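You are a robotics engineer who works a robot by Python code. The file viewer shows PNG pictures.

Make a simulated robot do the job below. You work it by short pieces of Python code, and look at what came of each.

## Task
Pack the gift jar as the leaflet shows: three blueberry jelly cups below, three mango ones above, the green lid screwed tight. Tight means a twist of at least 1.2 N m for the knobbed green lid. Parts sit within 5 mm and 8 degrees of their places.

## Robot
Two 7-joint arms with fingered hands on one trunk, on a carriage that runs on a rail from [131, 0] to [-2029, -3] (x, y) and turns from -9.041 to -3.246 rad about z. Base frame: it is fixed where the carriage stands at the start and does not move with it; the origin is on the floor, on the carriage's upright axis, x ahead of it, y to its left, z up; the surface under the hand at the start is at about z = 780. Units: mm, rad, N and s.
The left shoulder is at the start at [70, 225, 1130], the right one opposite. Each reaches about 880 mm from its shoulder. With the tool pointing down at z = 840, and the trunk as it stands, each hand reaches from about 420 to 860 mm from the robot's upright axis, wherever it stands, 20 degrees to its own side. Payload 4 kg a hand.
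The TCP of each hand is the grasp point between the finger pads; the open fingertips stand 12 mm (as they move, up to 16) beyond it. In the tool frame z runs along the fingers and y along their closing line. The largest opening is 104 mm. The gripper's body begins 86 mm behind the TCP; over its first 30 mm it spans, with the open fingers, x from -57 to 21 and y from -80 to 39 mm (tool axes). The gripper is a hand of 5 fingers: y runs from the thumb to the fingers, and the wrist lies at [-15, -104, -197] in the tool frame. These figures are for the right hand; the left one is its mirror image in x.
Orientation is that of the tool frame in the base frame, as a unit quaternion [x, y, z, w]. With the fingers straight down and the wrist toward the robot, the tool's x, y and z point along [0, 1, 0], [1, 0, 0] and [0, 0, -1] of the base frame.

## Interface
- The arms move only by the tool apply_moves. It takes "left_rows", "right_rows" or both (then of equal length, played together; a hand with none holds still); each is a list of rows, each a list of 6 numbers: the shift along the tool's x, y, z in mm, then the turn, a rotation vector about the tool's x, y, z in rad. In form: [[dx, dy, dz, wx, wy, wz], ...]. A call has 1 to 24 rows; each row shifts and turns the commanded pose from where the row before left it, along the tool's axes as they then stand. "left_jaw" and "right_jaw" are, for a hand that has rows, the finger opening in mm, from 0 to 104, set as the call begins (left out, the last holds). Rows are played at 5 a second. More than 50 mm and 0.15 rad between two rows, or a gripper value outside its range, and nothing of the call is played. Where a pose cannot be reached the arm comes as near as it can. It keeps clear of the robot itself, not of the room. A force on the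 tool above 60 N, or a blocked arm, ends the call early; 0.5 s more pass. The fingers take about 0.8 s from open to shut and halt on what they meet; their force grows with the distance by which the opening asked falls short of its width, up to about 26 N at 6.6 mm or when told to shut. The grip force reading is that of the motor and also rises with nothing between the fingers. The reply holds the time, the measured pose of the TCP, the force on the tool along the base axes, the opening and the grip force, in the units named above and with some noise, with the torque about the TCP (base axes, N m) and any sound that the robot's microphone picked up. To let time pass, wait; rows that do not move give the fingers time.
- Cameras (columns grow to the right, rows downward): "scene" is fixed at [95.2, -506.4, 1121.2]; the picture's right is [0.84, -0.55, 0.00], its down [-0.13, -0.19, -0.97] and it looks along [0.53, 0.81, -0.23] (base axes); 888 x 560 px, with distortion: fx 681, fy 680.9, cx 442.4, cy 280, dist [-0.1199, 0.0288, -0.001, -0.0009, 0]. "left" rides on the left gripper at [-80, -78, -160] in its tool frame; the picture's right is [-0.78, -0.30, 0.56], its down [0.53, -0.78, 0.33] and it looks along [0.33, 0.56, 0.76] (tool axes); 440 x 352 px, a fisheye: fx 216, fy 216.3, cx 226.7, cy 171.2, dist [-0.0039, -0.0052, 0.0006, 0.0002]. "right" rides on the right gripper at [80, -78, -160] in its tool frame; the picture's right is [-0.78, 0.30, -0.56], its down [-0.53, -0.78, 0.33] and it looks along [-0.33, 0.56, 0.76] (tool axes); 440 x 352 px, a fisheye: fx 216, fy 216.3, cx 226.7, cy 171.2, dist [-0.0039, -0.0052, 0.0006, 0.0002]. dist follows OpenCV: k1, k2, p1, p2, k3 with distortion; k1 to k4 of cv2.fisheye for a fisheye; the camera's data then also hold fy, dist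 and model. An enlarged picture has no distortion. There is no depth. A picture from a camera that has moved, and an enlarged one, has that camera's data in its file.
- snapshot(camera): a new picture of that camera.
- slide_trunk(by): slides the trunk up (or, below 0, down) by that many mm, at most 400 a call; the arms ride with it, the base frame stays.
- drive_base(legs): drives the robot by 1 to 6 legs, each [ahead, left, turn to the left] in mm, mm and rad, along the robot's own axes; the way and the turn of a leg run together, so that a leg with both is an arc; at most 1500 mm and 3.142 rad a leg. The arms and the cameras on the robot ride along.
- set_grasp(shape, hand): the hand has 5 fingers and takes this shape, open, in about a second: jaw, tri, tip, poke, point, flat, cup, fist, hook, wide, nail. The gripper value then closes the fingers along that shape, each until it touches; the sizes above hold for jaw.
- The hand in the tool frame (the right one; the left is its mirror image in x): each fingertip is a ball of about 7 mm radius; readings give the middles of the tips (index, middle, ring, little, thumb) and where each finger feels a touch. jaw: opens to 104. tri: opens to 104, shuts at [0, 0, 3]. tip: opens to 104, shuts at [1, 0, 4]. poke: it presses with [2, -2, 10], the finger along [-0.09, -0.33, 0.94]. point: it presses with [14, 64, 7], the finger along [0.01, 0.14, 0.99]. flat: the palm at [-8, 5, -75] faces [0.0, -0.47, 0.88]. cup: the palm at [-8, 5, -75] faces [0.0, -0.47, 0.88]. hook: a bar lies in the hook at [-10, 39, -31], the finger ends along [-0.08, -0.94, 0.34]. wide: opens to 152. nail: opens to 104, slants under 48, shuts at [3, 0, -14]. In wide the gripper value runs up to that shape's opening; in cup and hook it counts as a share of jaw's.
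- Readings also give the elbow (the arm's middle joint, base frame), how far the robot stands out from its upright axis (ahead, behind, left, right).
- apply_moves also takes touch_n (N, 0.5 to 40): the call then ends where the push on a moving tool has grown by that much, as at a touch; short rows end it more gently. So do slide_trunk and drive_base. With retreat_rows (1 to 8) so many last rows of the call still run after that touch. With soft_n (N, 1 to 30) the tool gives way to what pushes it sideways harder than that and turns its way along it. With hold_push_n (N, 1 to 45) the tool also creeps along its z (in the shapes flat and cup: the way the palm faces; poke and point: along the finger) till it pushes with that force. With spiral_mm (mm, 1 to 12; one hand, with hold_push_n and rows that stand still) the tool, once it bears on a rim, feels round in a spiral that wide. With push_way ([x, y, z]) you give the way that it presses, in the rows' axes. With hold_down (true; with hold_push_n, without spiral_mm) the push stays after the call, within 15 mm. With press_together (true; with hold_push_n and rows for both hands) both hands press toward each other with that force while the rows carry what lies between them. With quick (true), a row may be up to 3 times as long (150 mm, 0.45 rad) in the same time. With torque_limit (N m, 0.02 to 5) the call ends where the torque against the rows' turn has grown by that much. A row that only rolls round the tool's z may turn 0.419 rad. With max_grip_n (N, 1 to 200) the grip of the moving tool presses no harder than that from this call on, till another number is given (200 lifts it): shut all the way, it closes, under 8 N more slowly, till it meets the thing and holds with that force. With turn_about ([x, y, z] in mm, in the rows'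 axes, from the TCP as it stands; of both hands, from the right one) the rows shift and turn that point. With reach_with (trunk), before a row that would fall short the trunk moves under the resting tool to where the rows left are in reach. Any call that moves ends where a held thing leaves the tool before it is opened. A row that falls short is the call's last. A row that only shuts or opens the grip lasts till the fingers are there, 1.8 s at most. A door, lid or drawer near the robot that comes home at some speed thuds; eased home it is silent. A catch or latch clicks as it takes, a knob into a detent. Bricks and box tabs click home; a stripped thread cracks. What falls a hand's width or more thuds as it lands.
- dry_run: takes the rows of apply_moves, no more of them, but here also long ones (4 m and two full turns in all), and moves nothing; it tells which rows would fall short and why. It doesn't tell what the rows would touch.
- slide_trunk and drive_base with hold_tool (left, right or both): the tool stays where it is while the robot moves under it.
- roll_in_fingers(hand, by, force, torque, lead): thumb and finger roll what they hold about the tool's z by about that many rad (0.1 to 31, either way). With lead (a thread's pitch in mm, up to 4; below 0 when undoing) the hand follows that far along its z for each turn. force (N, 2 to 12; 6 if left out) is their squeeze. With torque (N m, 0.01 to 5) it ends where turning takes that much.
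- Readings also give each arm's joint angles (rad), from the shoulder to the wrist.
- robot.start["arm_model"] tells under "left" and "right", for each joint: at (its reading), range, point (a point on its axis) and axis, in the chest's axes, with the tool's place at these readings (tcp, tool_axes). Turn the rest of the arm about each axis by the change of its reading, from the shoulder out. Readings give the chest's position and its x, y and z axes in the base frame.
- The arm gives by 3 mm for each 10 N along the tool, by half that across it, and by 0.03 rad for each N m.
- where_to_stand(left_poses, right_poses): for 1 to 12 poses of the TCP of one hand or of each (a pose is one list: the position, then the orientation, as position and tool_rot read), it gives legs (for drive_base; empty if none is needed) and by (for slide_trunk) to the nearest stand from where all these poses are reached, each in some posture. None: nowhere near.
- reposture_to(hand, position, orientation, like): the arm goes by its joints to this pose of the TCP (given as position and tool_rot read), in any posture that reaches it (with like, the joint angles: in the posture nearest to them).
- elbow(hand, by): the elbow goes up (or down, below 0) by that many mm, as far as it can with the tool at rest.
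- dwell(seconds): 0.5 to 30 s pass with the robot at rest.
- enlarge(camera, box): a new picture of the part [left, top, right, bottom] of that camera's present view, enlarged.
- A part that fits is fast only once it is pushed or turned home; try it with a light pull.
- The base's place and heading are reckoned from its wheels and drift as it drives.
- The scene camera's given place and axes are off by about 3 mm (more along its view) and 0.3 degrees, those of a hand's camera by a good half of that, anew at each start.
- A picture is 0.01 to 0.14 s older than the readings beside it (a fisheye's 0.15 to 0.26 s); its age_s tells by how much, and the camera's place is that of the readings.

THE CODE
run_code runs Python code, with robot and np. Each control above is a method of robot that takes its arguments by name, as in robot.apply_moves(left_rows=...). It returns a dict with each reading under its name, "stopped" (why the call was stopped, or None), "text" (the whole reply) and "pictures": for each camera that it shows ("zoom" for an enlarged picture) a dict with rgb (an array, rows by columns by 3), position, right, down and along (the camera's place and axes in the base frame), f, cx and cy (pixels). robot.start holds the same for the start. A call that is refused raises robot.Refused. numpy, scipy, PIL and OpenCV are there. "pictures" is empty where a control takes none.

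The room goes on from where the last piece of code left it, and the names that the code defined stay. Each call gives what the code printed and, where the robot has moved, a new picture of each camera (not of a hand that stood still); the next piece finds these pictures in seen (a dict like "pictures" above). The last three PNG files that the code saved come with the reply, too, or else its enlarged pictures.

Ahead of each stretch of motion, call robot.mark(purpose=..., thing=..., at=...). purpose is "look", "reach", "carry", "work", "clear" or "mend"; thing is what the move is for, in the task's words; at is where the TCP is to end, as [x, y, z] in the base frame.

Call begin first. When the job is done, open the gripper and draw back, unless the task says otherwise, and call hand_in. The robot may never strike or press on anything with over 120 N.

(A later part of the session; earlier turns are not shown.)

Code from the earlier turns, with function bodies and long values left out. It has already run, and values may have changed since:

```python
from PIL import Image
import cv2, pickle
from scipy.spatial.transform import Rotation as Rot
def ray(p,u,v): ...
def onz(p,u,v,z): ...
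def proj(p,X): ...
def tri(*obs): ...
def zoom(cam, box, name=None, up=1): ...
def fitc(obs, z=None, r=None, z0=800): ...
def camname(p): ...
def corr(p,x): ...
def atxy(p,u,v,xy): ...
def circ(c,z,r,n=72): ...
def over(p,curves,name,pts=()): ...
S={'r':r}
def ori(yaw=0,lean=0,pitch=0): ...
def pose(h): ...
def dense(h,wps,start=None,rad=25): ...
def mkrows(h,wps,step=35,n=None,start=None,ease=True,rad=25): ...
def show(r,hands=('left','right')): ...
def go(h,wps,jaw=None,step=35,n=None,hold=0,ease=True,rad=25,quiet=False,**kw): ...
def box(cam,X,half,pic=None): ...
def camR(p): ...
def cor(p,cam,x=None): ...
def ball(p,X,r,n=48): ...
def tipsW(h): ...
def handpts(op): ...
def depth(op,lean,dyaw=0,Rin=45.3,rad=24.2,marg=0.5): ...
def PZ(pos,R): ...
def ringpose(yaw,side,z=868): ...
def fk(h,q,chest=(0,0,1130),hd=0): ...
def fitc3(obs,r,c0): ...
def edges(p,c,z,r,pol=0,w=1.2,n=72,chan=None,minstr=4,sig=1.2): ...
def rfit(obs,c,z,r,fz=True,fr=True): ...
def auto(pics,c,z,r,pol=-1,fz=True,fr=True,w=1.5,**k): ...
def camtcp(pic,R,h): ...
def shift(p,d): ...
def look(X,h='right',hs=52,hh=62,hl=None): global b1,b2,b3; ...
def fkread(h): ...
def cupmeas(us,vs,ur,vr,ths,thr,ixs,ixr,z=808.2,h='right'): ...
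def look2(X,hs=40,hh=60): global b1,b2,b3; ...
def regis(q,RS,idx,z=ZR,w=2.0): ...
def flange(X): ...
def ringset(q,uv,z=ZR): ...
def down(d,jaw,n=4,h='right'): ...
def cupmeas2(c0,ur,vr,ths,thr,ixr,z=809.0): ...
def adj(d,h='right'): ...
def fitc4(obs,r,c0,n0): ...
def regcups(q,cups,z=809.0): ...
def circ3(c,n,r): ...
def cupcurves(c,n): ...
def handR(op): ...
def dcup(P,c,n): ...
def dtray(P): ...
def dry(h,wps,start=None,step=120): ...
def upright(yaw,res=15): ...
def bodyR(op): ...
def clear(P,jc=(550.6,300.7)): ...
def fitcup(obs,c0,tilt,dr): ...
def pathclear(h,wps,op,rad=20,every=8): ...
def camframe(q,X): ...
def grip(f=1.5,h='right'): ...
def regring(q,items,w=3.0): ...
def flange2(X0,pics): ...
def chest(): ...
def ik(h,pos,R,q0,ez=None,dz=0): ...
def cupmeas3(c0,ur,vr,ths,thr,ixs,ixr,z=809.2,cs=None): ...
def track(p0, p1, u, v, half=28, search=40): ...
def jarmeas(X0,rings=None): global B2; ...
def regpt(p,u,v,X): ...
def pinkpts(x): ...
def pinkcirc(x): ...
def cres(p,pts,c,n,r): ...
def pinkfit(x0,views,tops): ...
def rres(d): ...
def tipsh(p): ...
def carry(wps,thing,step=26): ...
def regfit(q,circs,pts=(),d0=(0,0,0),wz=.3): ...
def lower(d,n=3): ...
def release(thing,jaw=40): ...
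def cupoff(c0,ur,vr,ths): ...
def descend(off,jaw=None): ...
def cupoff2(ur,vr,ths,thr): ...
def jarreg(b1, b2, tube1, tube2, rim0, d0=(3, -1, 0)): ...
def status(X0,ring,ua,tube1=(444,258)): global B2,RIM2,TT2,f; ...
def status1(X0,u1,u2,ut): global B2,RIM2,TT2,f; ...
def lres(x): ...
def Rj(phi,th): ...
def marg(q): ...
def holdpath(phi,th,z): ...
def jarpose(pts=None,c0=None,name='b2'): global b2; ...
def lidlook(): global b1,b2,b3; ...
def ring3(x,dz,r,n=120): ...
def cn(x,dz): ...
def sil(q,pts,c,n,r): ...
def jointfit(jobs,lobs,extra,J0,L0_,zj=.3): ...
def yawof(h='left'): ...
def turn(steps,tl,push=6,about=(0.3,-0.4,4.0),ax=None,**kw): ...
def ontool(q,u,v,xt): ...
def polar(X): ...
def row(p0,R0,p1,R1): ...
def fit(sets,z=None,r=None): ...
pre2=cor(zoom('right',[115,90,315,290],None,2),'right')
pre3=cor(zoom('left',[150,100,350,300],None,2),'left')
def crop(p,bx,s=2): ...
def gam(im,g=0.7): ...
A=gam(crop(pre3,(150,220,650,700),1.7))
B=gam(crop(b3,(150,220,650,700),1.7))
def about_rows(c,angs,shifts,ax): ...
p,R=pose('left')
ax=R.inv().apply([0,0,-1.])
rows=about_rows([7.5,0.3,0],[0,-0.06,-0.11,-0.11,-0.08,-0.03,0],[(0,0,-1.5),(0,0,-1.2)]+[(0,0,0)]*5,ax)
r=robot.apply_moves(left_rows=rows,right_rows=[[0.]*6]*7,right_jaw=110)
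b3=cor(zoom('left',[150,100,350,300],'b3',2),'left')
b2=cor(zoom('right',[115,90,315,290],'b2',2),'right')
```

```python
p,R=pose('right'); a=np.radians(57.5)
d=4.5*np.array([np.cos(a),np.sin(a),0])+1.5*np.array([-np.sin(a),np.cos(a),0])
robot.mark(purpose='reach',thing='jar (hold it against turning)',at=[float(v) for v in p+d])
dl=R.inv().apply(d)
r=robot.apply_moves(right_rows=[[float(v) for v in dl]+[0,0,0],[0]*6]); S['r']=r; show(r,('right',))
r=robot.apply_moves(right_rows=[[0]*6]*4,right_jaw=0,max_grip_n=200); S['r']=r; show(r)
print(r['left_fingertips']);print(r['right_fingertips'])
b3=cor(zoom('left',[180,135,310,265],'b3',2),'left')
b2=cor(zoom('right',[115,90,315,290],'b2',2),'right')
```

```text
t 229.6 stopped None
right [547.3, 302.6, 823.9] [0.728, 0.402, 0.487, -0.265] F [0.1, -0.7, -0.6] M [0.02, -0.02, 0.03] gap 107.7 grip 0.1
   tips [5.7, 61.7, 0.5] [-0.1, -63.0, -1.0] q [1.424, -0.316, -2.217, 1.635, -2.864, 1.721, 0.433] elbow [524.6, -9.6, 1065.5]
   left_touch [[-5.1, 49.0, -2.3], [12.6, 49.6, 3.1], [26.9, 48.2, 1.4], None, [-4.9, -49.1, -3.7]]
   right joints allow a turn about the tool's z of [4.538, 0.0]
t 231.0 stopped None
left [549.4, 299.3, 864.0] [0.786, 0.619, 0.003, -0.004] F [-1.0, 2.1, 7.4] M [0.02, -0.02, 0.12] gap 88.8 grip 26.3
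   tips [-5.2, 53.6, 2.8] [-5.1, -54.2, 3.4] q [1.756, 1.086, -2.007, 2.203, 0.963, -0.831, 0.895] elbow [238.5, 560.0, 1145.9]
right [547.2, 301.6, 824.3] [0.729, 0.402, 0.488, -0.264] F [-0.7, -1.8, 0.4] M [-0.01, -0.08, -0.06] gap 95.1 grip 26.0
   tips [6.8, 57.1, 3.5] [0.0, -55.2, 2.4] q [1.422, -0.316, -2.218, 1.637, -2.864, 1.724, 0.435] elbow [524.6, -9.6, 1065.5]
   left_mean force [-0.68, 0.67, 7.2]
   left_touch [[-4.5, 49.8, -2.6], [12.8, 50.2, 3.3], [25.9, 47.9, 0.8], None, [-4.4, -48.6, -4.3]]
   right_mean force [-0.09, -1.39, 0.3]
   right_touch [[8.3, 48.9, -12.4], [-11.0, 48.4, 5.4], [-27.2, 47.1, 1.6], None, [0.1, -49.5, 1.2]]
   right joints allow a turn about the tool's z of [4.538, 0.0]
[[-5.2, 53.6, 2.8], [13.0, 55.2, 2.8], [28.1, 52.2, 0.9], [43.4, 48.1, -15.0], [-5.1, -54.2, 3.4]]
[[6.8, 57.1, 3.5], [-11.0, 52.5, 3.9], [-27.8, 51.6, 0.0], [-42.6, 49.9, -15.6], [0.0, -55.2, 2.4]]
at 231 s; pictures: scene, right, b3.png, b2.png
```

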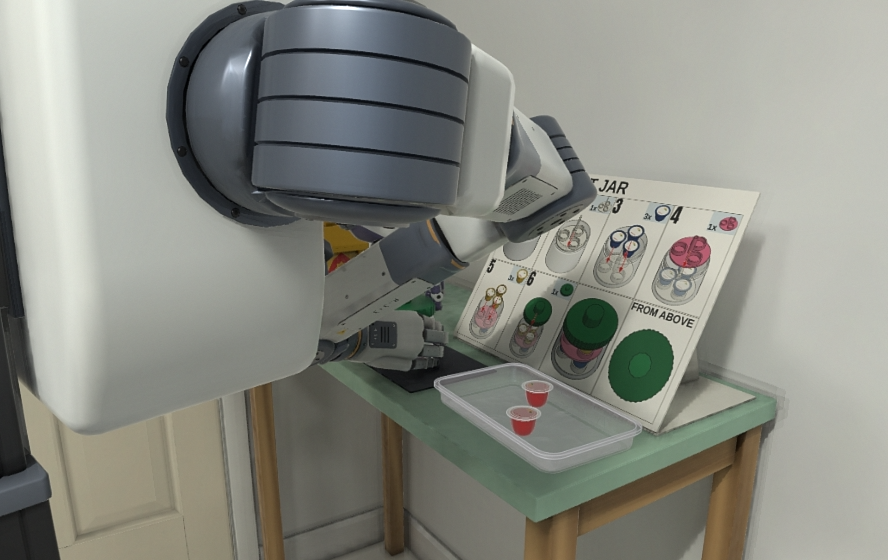

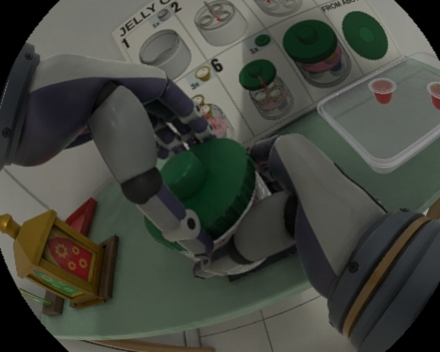

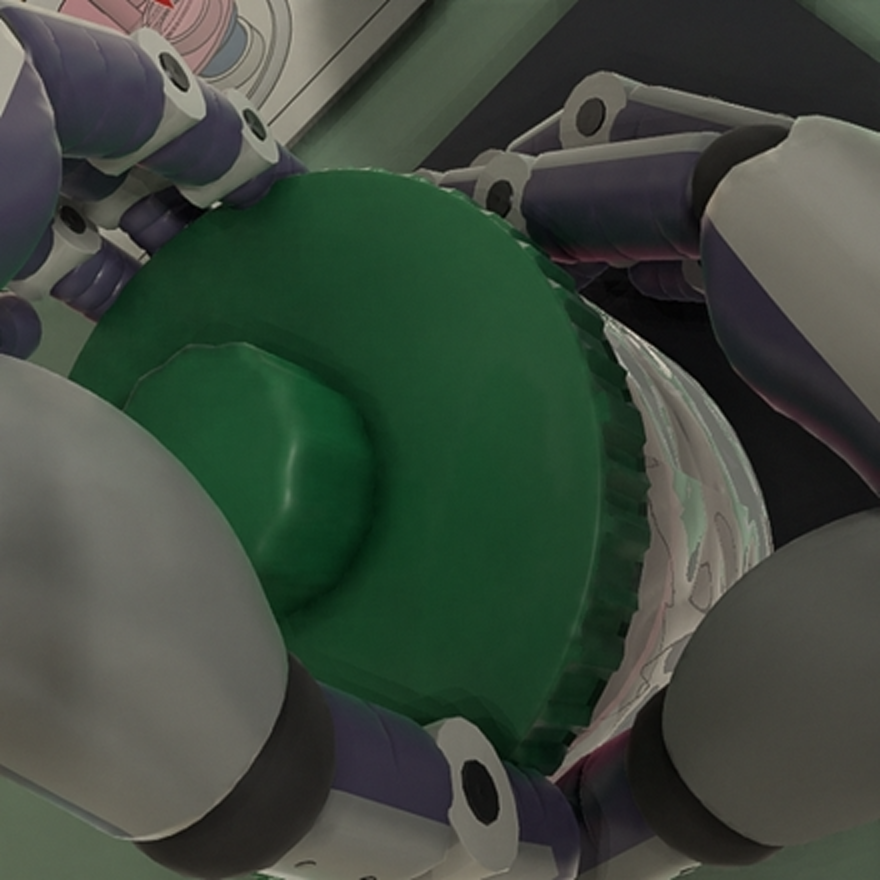

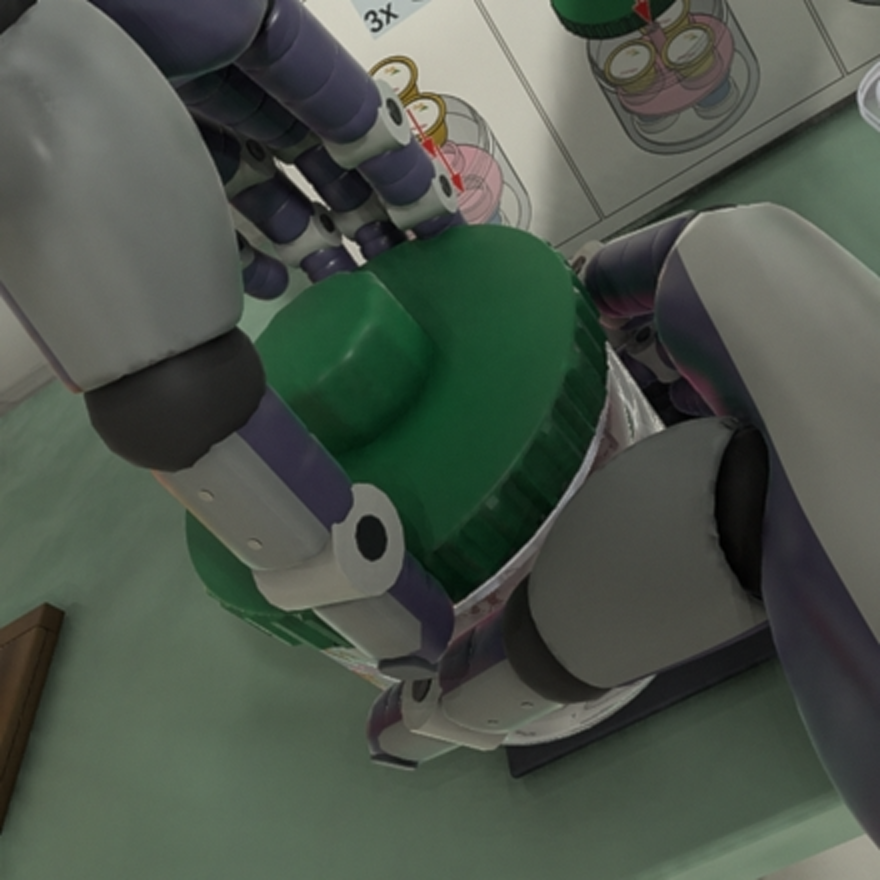

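```python
p,R=pose('left'); LC=p+R.apply([7,0.6,0]); LC[2]=868; print(LC)
robot.mark(purpose='reach',thing='rim of the green lid',at=[float(v) for v in p+R.apply([14,0.6,0])])
r=robot.apply_moves(left_rows=[[0]*6,[0,0,-0.5,0,0,0],[6,0.3,0,0,0,0],[6,0.3,0,0,0,0],[2,0,0,0,0,0],[0]*6,[0]*6],left_jaw=120); S['r']=r; show(r)
p,R=pose('left'); print('lid in tool',R.inv().apply(LC-p))
b3=cor(zoom('left',[180,135,310,265],'b3',2),'left')
over(b3,[circ(LC,868,50.7),circ(LC,887.5,18)],'o3')
b1=cor(zoom('scene',box('scene',[590,290,865],40),'b1'),'scene')
```

```text
[551.62 305.96 868.  ]
t 234.4 stopped None
left [552.4, 314.0, 860.5] [0.786, 0.619, 0.003, -0.004] F [0.1, -0.3, 0.6] M [-0.02, 0.0, 0.01] gap 119.4 grip 0.1
   tips [-5.7, 66.9, -2.1] [-0.8, -67.9, -2.8] q [1.752, 1.11, -2.011, 2.176, 0.986, -0.805, 0.84] elbow [228.7, 564.1, 1147.0]
right [546.9, 302.0, 823.4] [0.729, 0.401, 0.488, -0.263] F [-0.3, -0.8, 1.7] M [-0.02, -0.09, -0.03] gap 94.9 grip 25.7
   tips [5.7, 55.3, 4.1] [-0.1, -56.3, 2.7] q [1.424, -0.316, -2.217, 1.635, -2.864, 1.724, 0.433] elbow [520.8, -9.3, 1063.5]
   left_mean force [-0.04, -0.14, -0.16]
   right_mean force [-0.01, -0.74, 1.79]
   right_touch [[7.8, 47.6, -11.9], [-11.2, 47.9, 5.5], [-26.4, 46.8, 3.4], None, [0.5, -50.2, 1.2]]
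   left joints allow a turn about the tool's z of [3.491, -2.269]
lid in tool [-7.92  1.11 -7.58]
at 234 s; pictures: scene, left, b3.png, o3.png, b1.png
```

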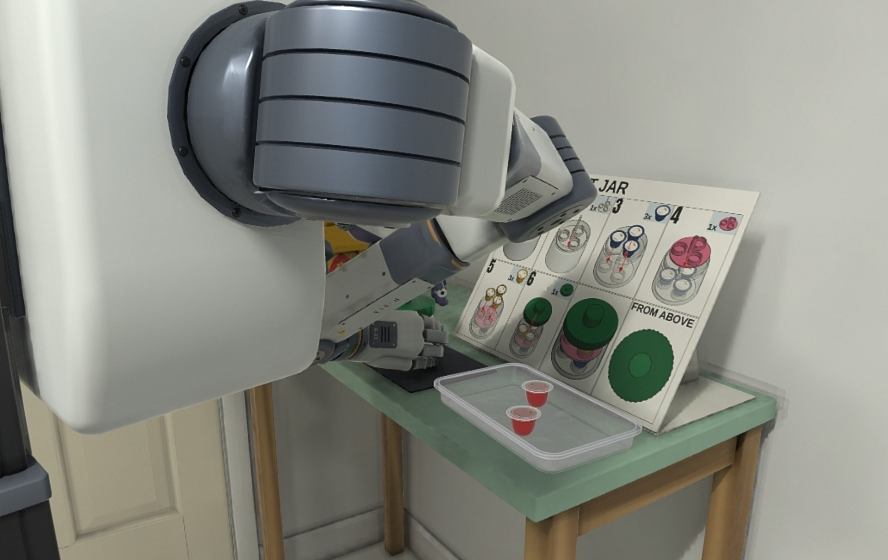

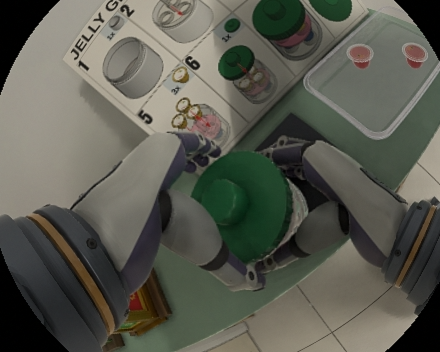

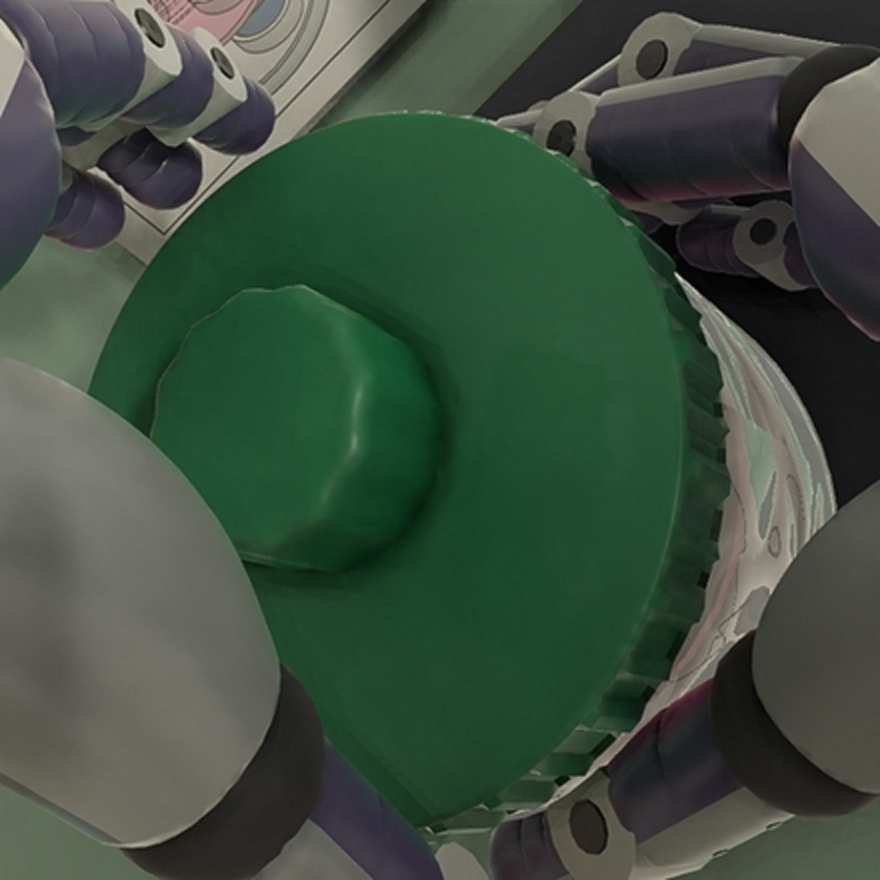

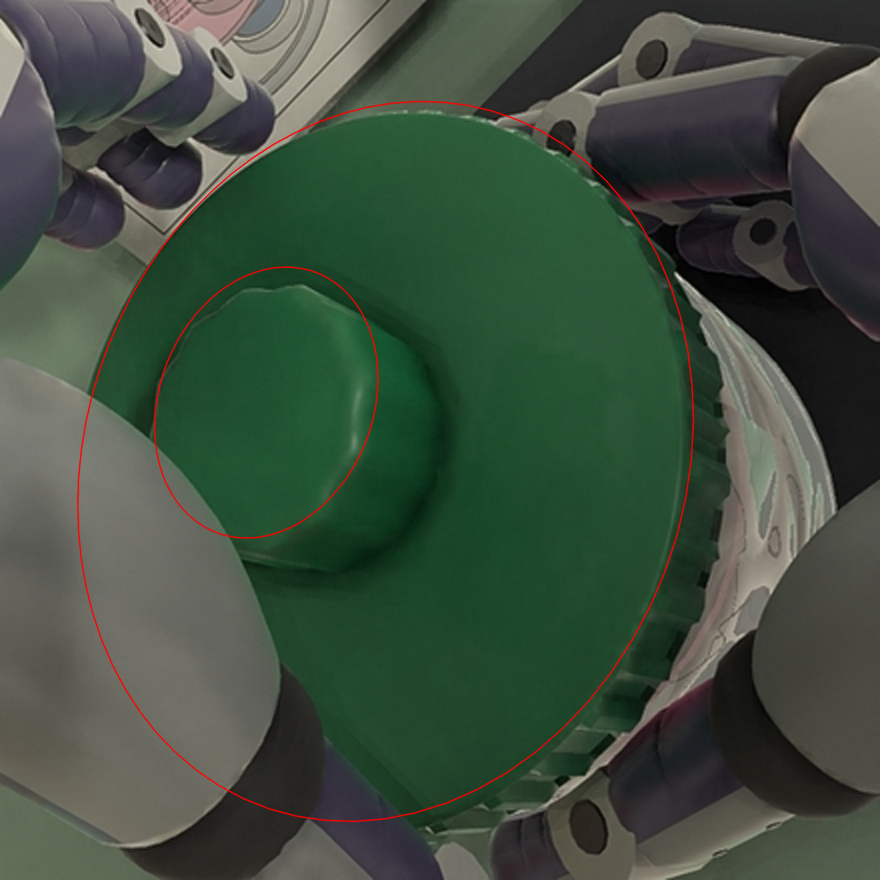

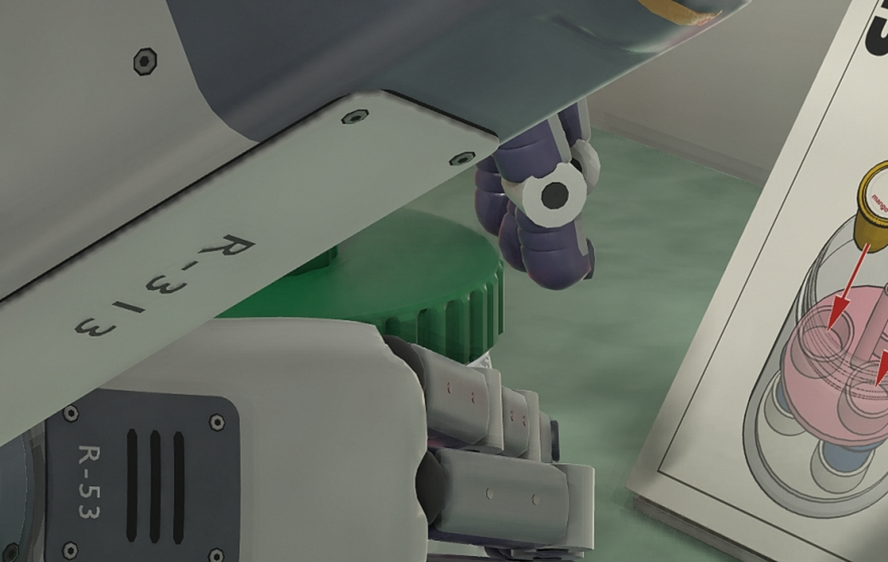

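```python
r=robot.apply_moves(left_rows=[[0]*6]*4,left_jaw=0,max_grip_n=200); S['r']=r; show(r)
print(r['left_fingertips']);print(r['right_fingertips'])
pre3=cor(zoom('left',[150,100,350,300],'b3',2),'left')
pre2=cor(zoom('right',[115,90,315,290],'b2',2),'right')
pre1=cor(zoom('scene',box('scene',[590,290,865],40),'b1'),'scene')
```

```text
t 236.4 stopped None
left [553.5, 313.0, 861.7] [0.785, 0.62, 0.003, -0.005] F [2.3, -0.5, 4.2] M [0.11, 0.39, 0.08] gap 91.6 grip 25.3
   tips [-6.4, 54.0, 4.3] [0.2, -59.5, 1.6] q [1.758, 1.107, -2.009, 2.175, 1.0, -0.812, 0.836] elbow [231.0, 560.9, 1145.8]
right [546.5, 302.1, 823.7] [0.728, 0.402, 0.489, -0.264] F [-1.6, 0.6, 2.1] M [-0.07, -0.14, -0.06] gap 96.0 grip 25.8
   tips [5.8, 56.6, 3.7] [-1.3, -56.0, 2.7] q [1.424, -0.318, -2.218, 1.635, -2.866, 1.724, 0.433] elbow [520.1, -9.8, 1064.2]
   left_mean force [1.33, -0.24, 1.55]
   left_touch [[-6.9, 48.7, -6.9], [11.1, 47.1, 4.0], [23.8, 40.2, -0.4], None, [0.1, -52.9, -5.5]]
   right_mean force [-0.59, -0.82, 1.89]
   right_touch [[8.0, 47.4, -10.8], [-11.3, 47.2, 5.0], [-25.8, 46.6, 2.7], None, [2.1, -42.5, -19.8]]
   left joints allow a turn about the tool's z of [3.491, -2.269]
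[[-6.4, 54.0, 4.3], [10.8, 51.4, 2.9], [27.4, 45.2, 0.5], [42.8, 45.6, -14.1], [0.2, -59.5, 1.6]]
[[5.8, 56.6, 3.7], [-11.2, 52.7, 4.4], [-27.1, 51.4, 0.1], [-41.9, 48.3, -14.8], [-1.3, -56.0, 2.7]]
at 236 s; pictures: scene, left, b3.png, b2.png, b1.png
```

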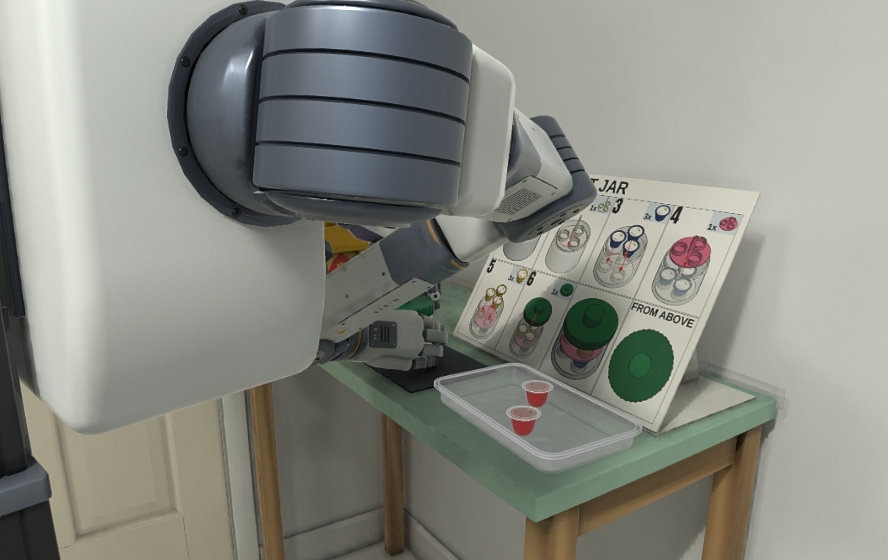

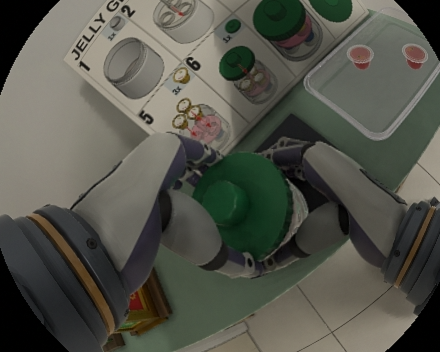

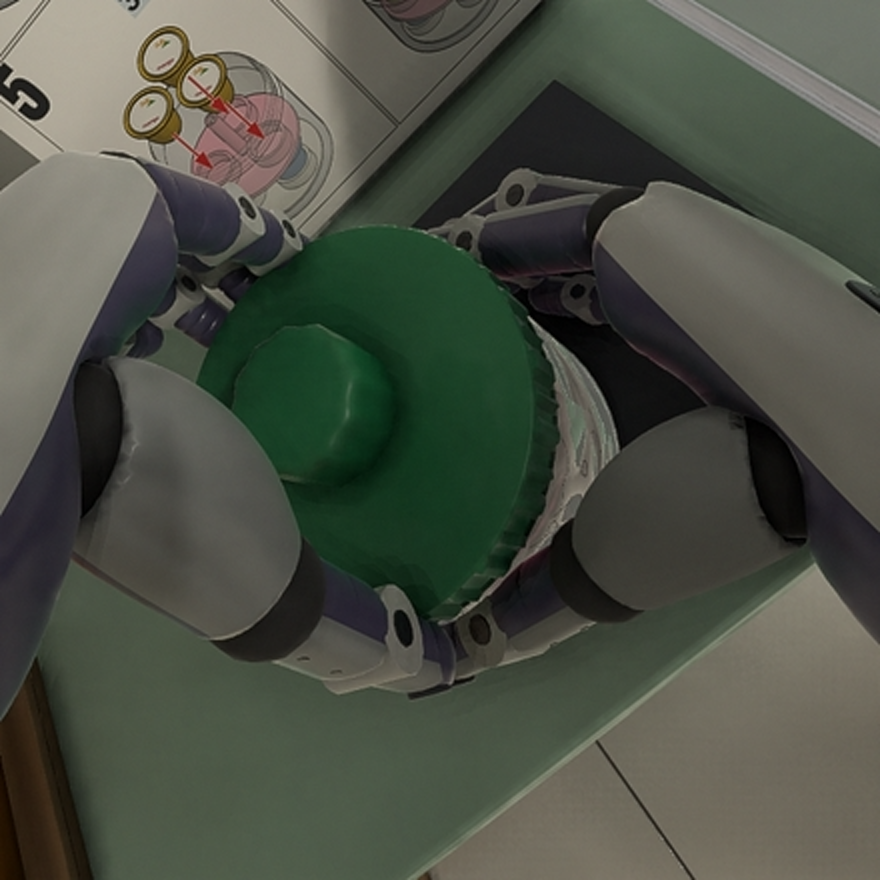

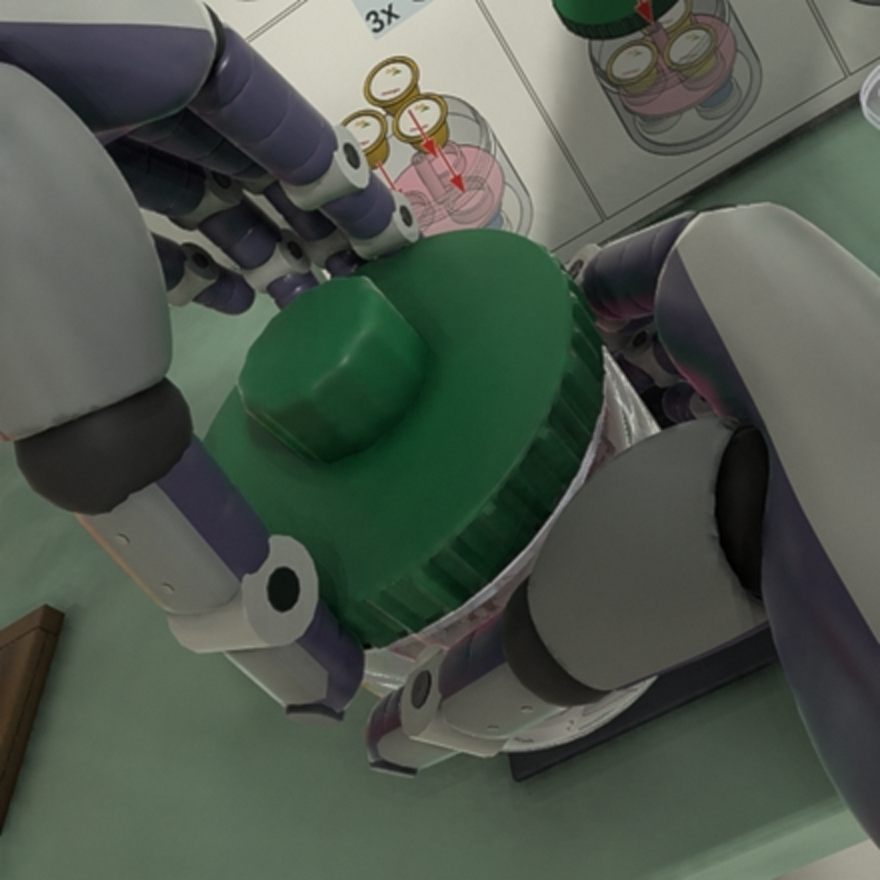

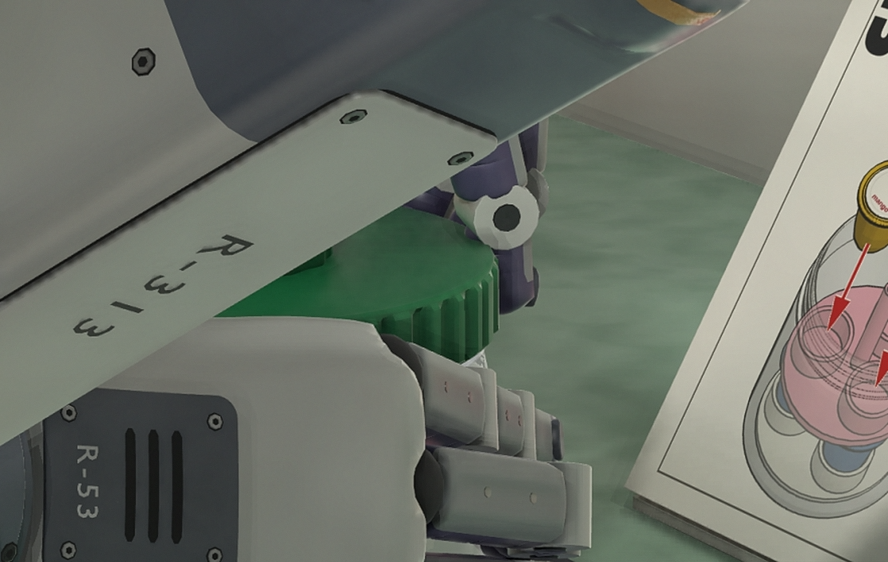

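```python
def turn2(steps,shifts,tl,push,about):
    p,R=pose('left'); ax=R.inv().apply([0,0,-1.])
    rows=[[float(s),0.,0.]+[float(v) for v in ax*a] for a,s in zip(steps,shifts)]
    kw=dict(hold_push_n=push,push_way=[float(v) for v in ax]) if push else {}
    r=robot.apply_moves(left_rows=rows,turn_about=[float(v) for v in about],torque_limit=tl,**kw); S['r']=r; show(r); print('yaw',yawof())
    print(r['left_fingertips']);print(r['right_fingertips'])
    p,R=pose('left'); C=p+R.apply(about)
    for h in('left','right'):
        q,_=pose(h); F=np.array(r[h+'_contact_force']); print(h,'torque about axis',round(r[h+'_moment'][2]+np.cross((q-C)/1000,F)[2],2),'F tool',pose(h)[1].inv().apply(F).round(1))
    return r
p,R=pose('left')
robot.mark(purpose='work',thing='green lid',at=[float(v) for v in p-R.apply([6,0,0])])
r=turn2([0.02]*10,[-0.7]*10,1.4,9,(-6,-2,0))
b3=cor(zoom('left',[150,100,350,300],'b3',2),'left')
b2=cor(zoom('right',[115,90,315,290],'b2',2),'right')
b1=cor(zoom('scene',box('scene',[590,290,865],40),'b1'),'scene')
```

```text
t 239.8 stopped None
left [553.0, 310.0, 861.6] [0.83, 0.558, 0.002, -0.009] F [4.4, 5.7, 7.6] M [0.23, 0.36, 1.25] gap 96.8 grip 26.3
   tips [-5.2, 54.3, 3.4] [0.7, -59.9, 1.6] q [1.775, 1.105, -2.026, 2.133, 1.141, -0.731, 0.586] elbow [232.6, 564.3, 1150.5]
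right [546.1, 298.1, 824.2] [0.735, 0.391, 0.491, -0.255] F [-4.3, -8.1, 2.6] M [-0.04, -0.13, -1.0] gap 99.8 grip 25.8
   tips [5.8, 56.6, 3.7] [0.3, -55.9, 3.4] q [1.414, -0.325, -2.211, 1.627, -2.848, 1.754, 0.435] elbow [519.8, -7.7, 1063.9]
   left_touch [[-5.8, 49.4, -4.7], [10.8, 47.1, 4.2], [25.2, 39.0, 0.8], None, [-0.7, -53.1, -5.7]]
   right_touch [[6.7, 46.2, -12.3], [-11.5, 45.7, 5.0], [-26.9, 45.5, 2.0], None, [2.1, -44.8, -18.7]]
   left joints allow a turn about the tool's z of [3.316, -2.443]
yaw -22.170112155699087
[[-5.2, 54.3, 3.4], [12.5, 51.2, 4.3], [28.4, 43.9, -0.2], [43.1, 46.0, -12.6], [0.7, -59.9, 1.6]]
[[5.8, 56.6, 3.7], [-11.3, 50.6, 3.9], [-27.6, 50.7, 1.7], [-41.9, 48.3, -14.8], [0.3, -55.9, 3.4]]
left torque about axis 1.25 F tool [ 7.   1.8 -7.5]
right torque about axis -1.01 F tool [-1.1  1.  -9.4]
at 240 s; pictures: scene, right, left, b3.png, b2.png, b1.png
```

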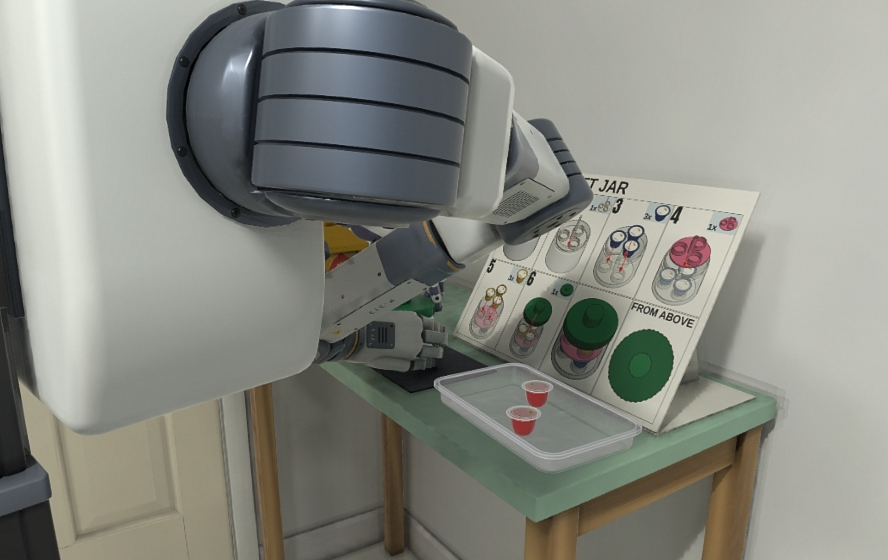

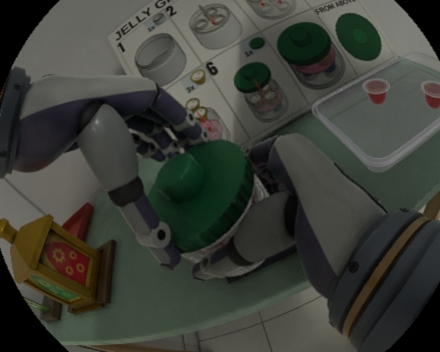

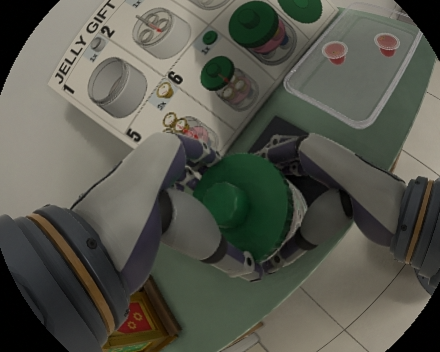

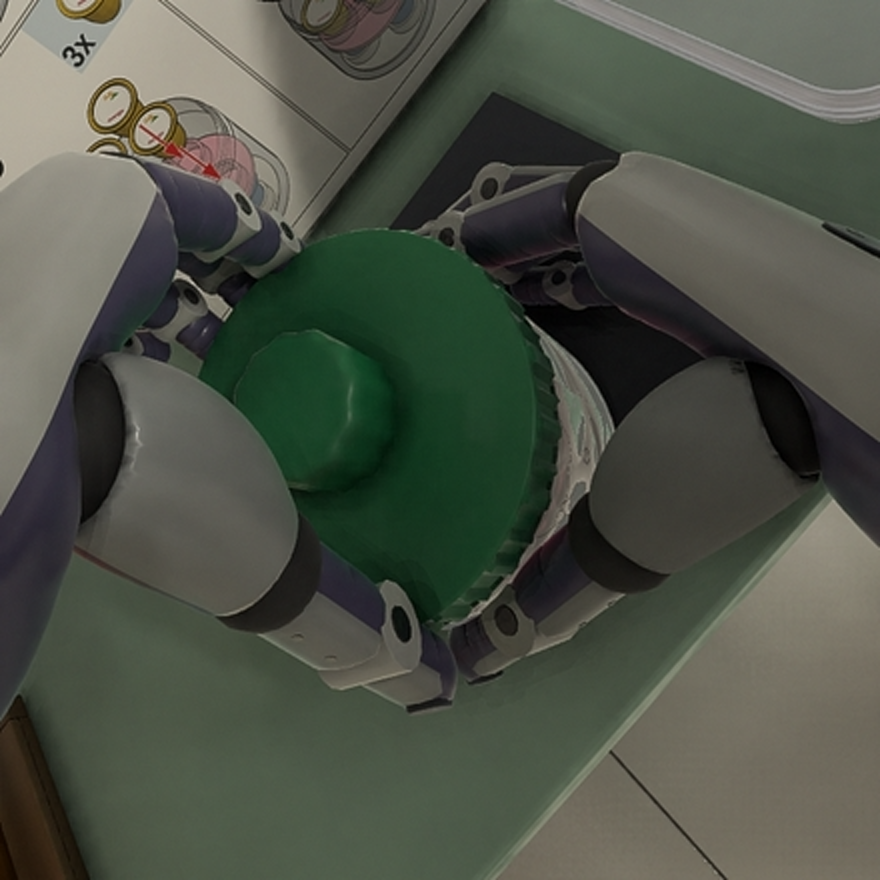

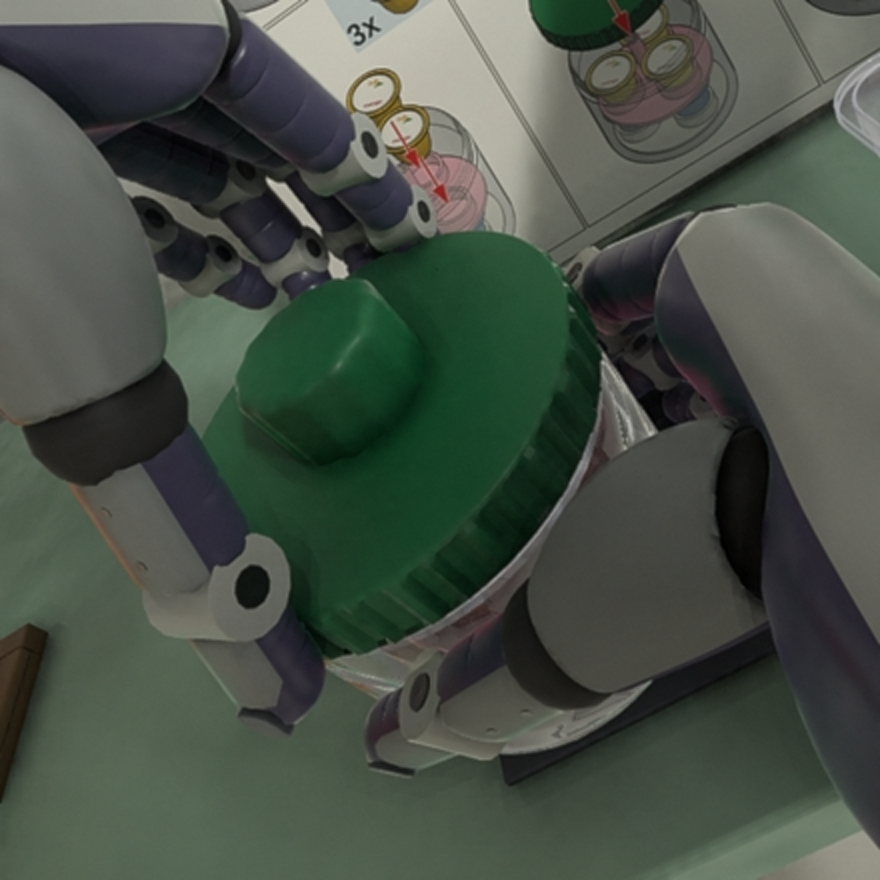

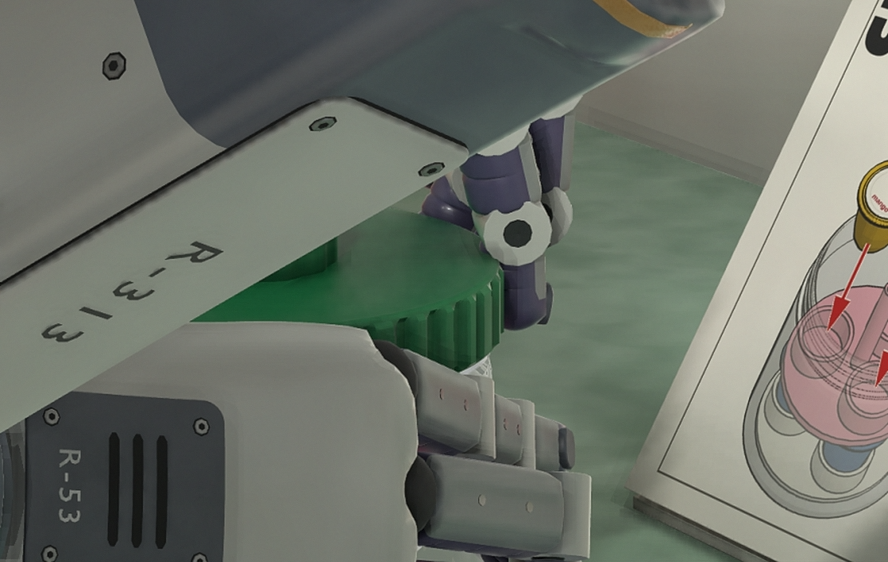

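```python
mid2=b2
r=turn2([0.015]*5+[0,0],[-0.5]*5+[0,0],0.33,9,(-6,-2,0))
b3=cor(zoom('left',[150,100,350,300],'b3',2),'left')
b2=cor(zoom('right',[115,90,315,290],'b2',2),'right')
A=[gam(crop(q,(190,220,670,730),1.25)) for q in(pre2,mid2,b2)]
Image.fromarray(np.hstack(A)).save('c2.png')
```

```text
t 242.2 stopped None
left [554.6, 307.6, 862.3] [0.85, 0.526, 0.003, -0.008] F [5.2, 7.9, 7.2] M [0.22, 0.29, 1.44] gap 96.9 grip 25.6
   tips [-5.2, 54.3, 3.4] [0.7, -59.9, 1.6] q [1.78, 1.107, -2.033, 2.112, 1.227, -0.695, 0.449] elbow [230.7, 563.4, 1148.7]
right [546.6, 297.6, 825.6] [0.737, 0.389, 0.491, -0.253] F [-8.0, -12.0, 3.7] M [-0.02, -0.14, -1.1] gap 99.7 grip 25.7
   tips [5.8, 56.6, 3.7] [-1.0, -55.9, 3.7] q [1.412, -0.325, -2.21, 1.63, -2.845, 1.761, 0.436] elbow [519.8, -7.7, 1063.9]
   left_mean force [5.4, 8.15, 8.82]
   left_touch [[-6.2, 50.0, -3.8], [11.7, 46.2, 3.6], [25.2, 38.6, -0.1], None, [1.2, -52.8, -6.3]]
   right_mean force [-6.2, -11.66, 3.44]
   right_touch [[7.2, 44.7, -12.8], [-11.1, 46.5, 5.2], [-27.0, 45.8, 2.3], None, [1.0, -44.9, -17.1]]
   left joints allow a turn about the tool's z of [3.316, -2.443]
yaw -26.495555622013672
[[-5.2, 54.3, 3.4], [12.5, 51.2, 4.3], [29.7, 43.6, 0.2], [43.1, 46.0, -12.6], [0.7, -59.9, 1.6]]
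[[5.8, 56.6, 3.7], [-11.8, 50.9, 3.5], [-27.4, 48.8, 1.4], [-41.9, 48.3, -14.8], [-1.0, -55.9, 3.7]]
left torque about axis 1.45 F tool [ 9.5  1.1 -7.1]
right torque about axis -1.1 F tool [ -2.2   0.3 -14.7]
at 242 s; pictures: scene, left, b3.png, b2.png, c2.png
```

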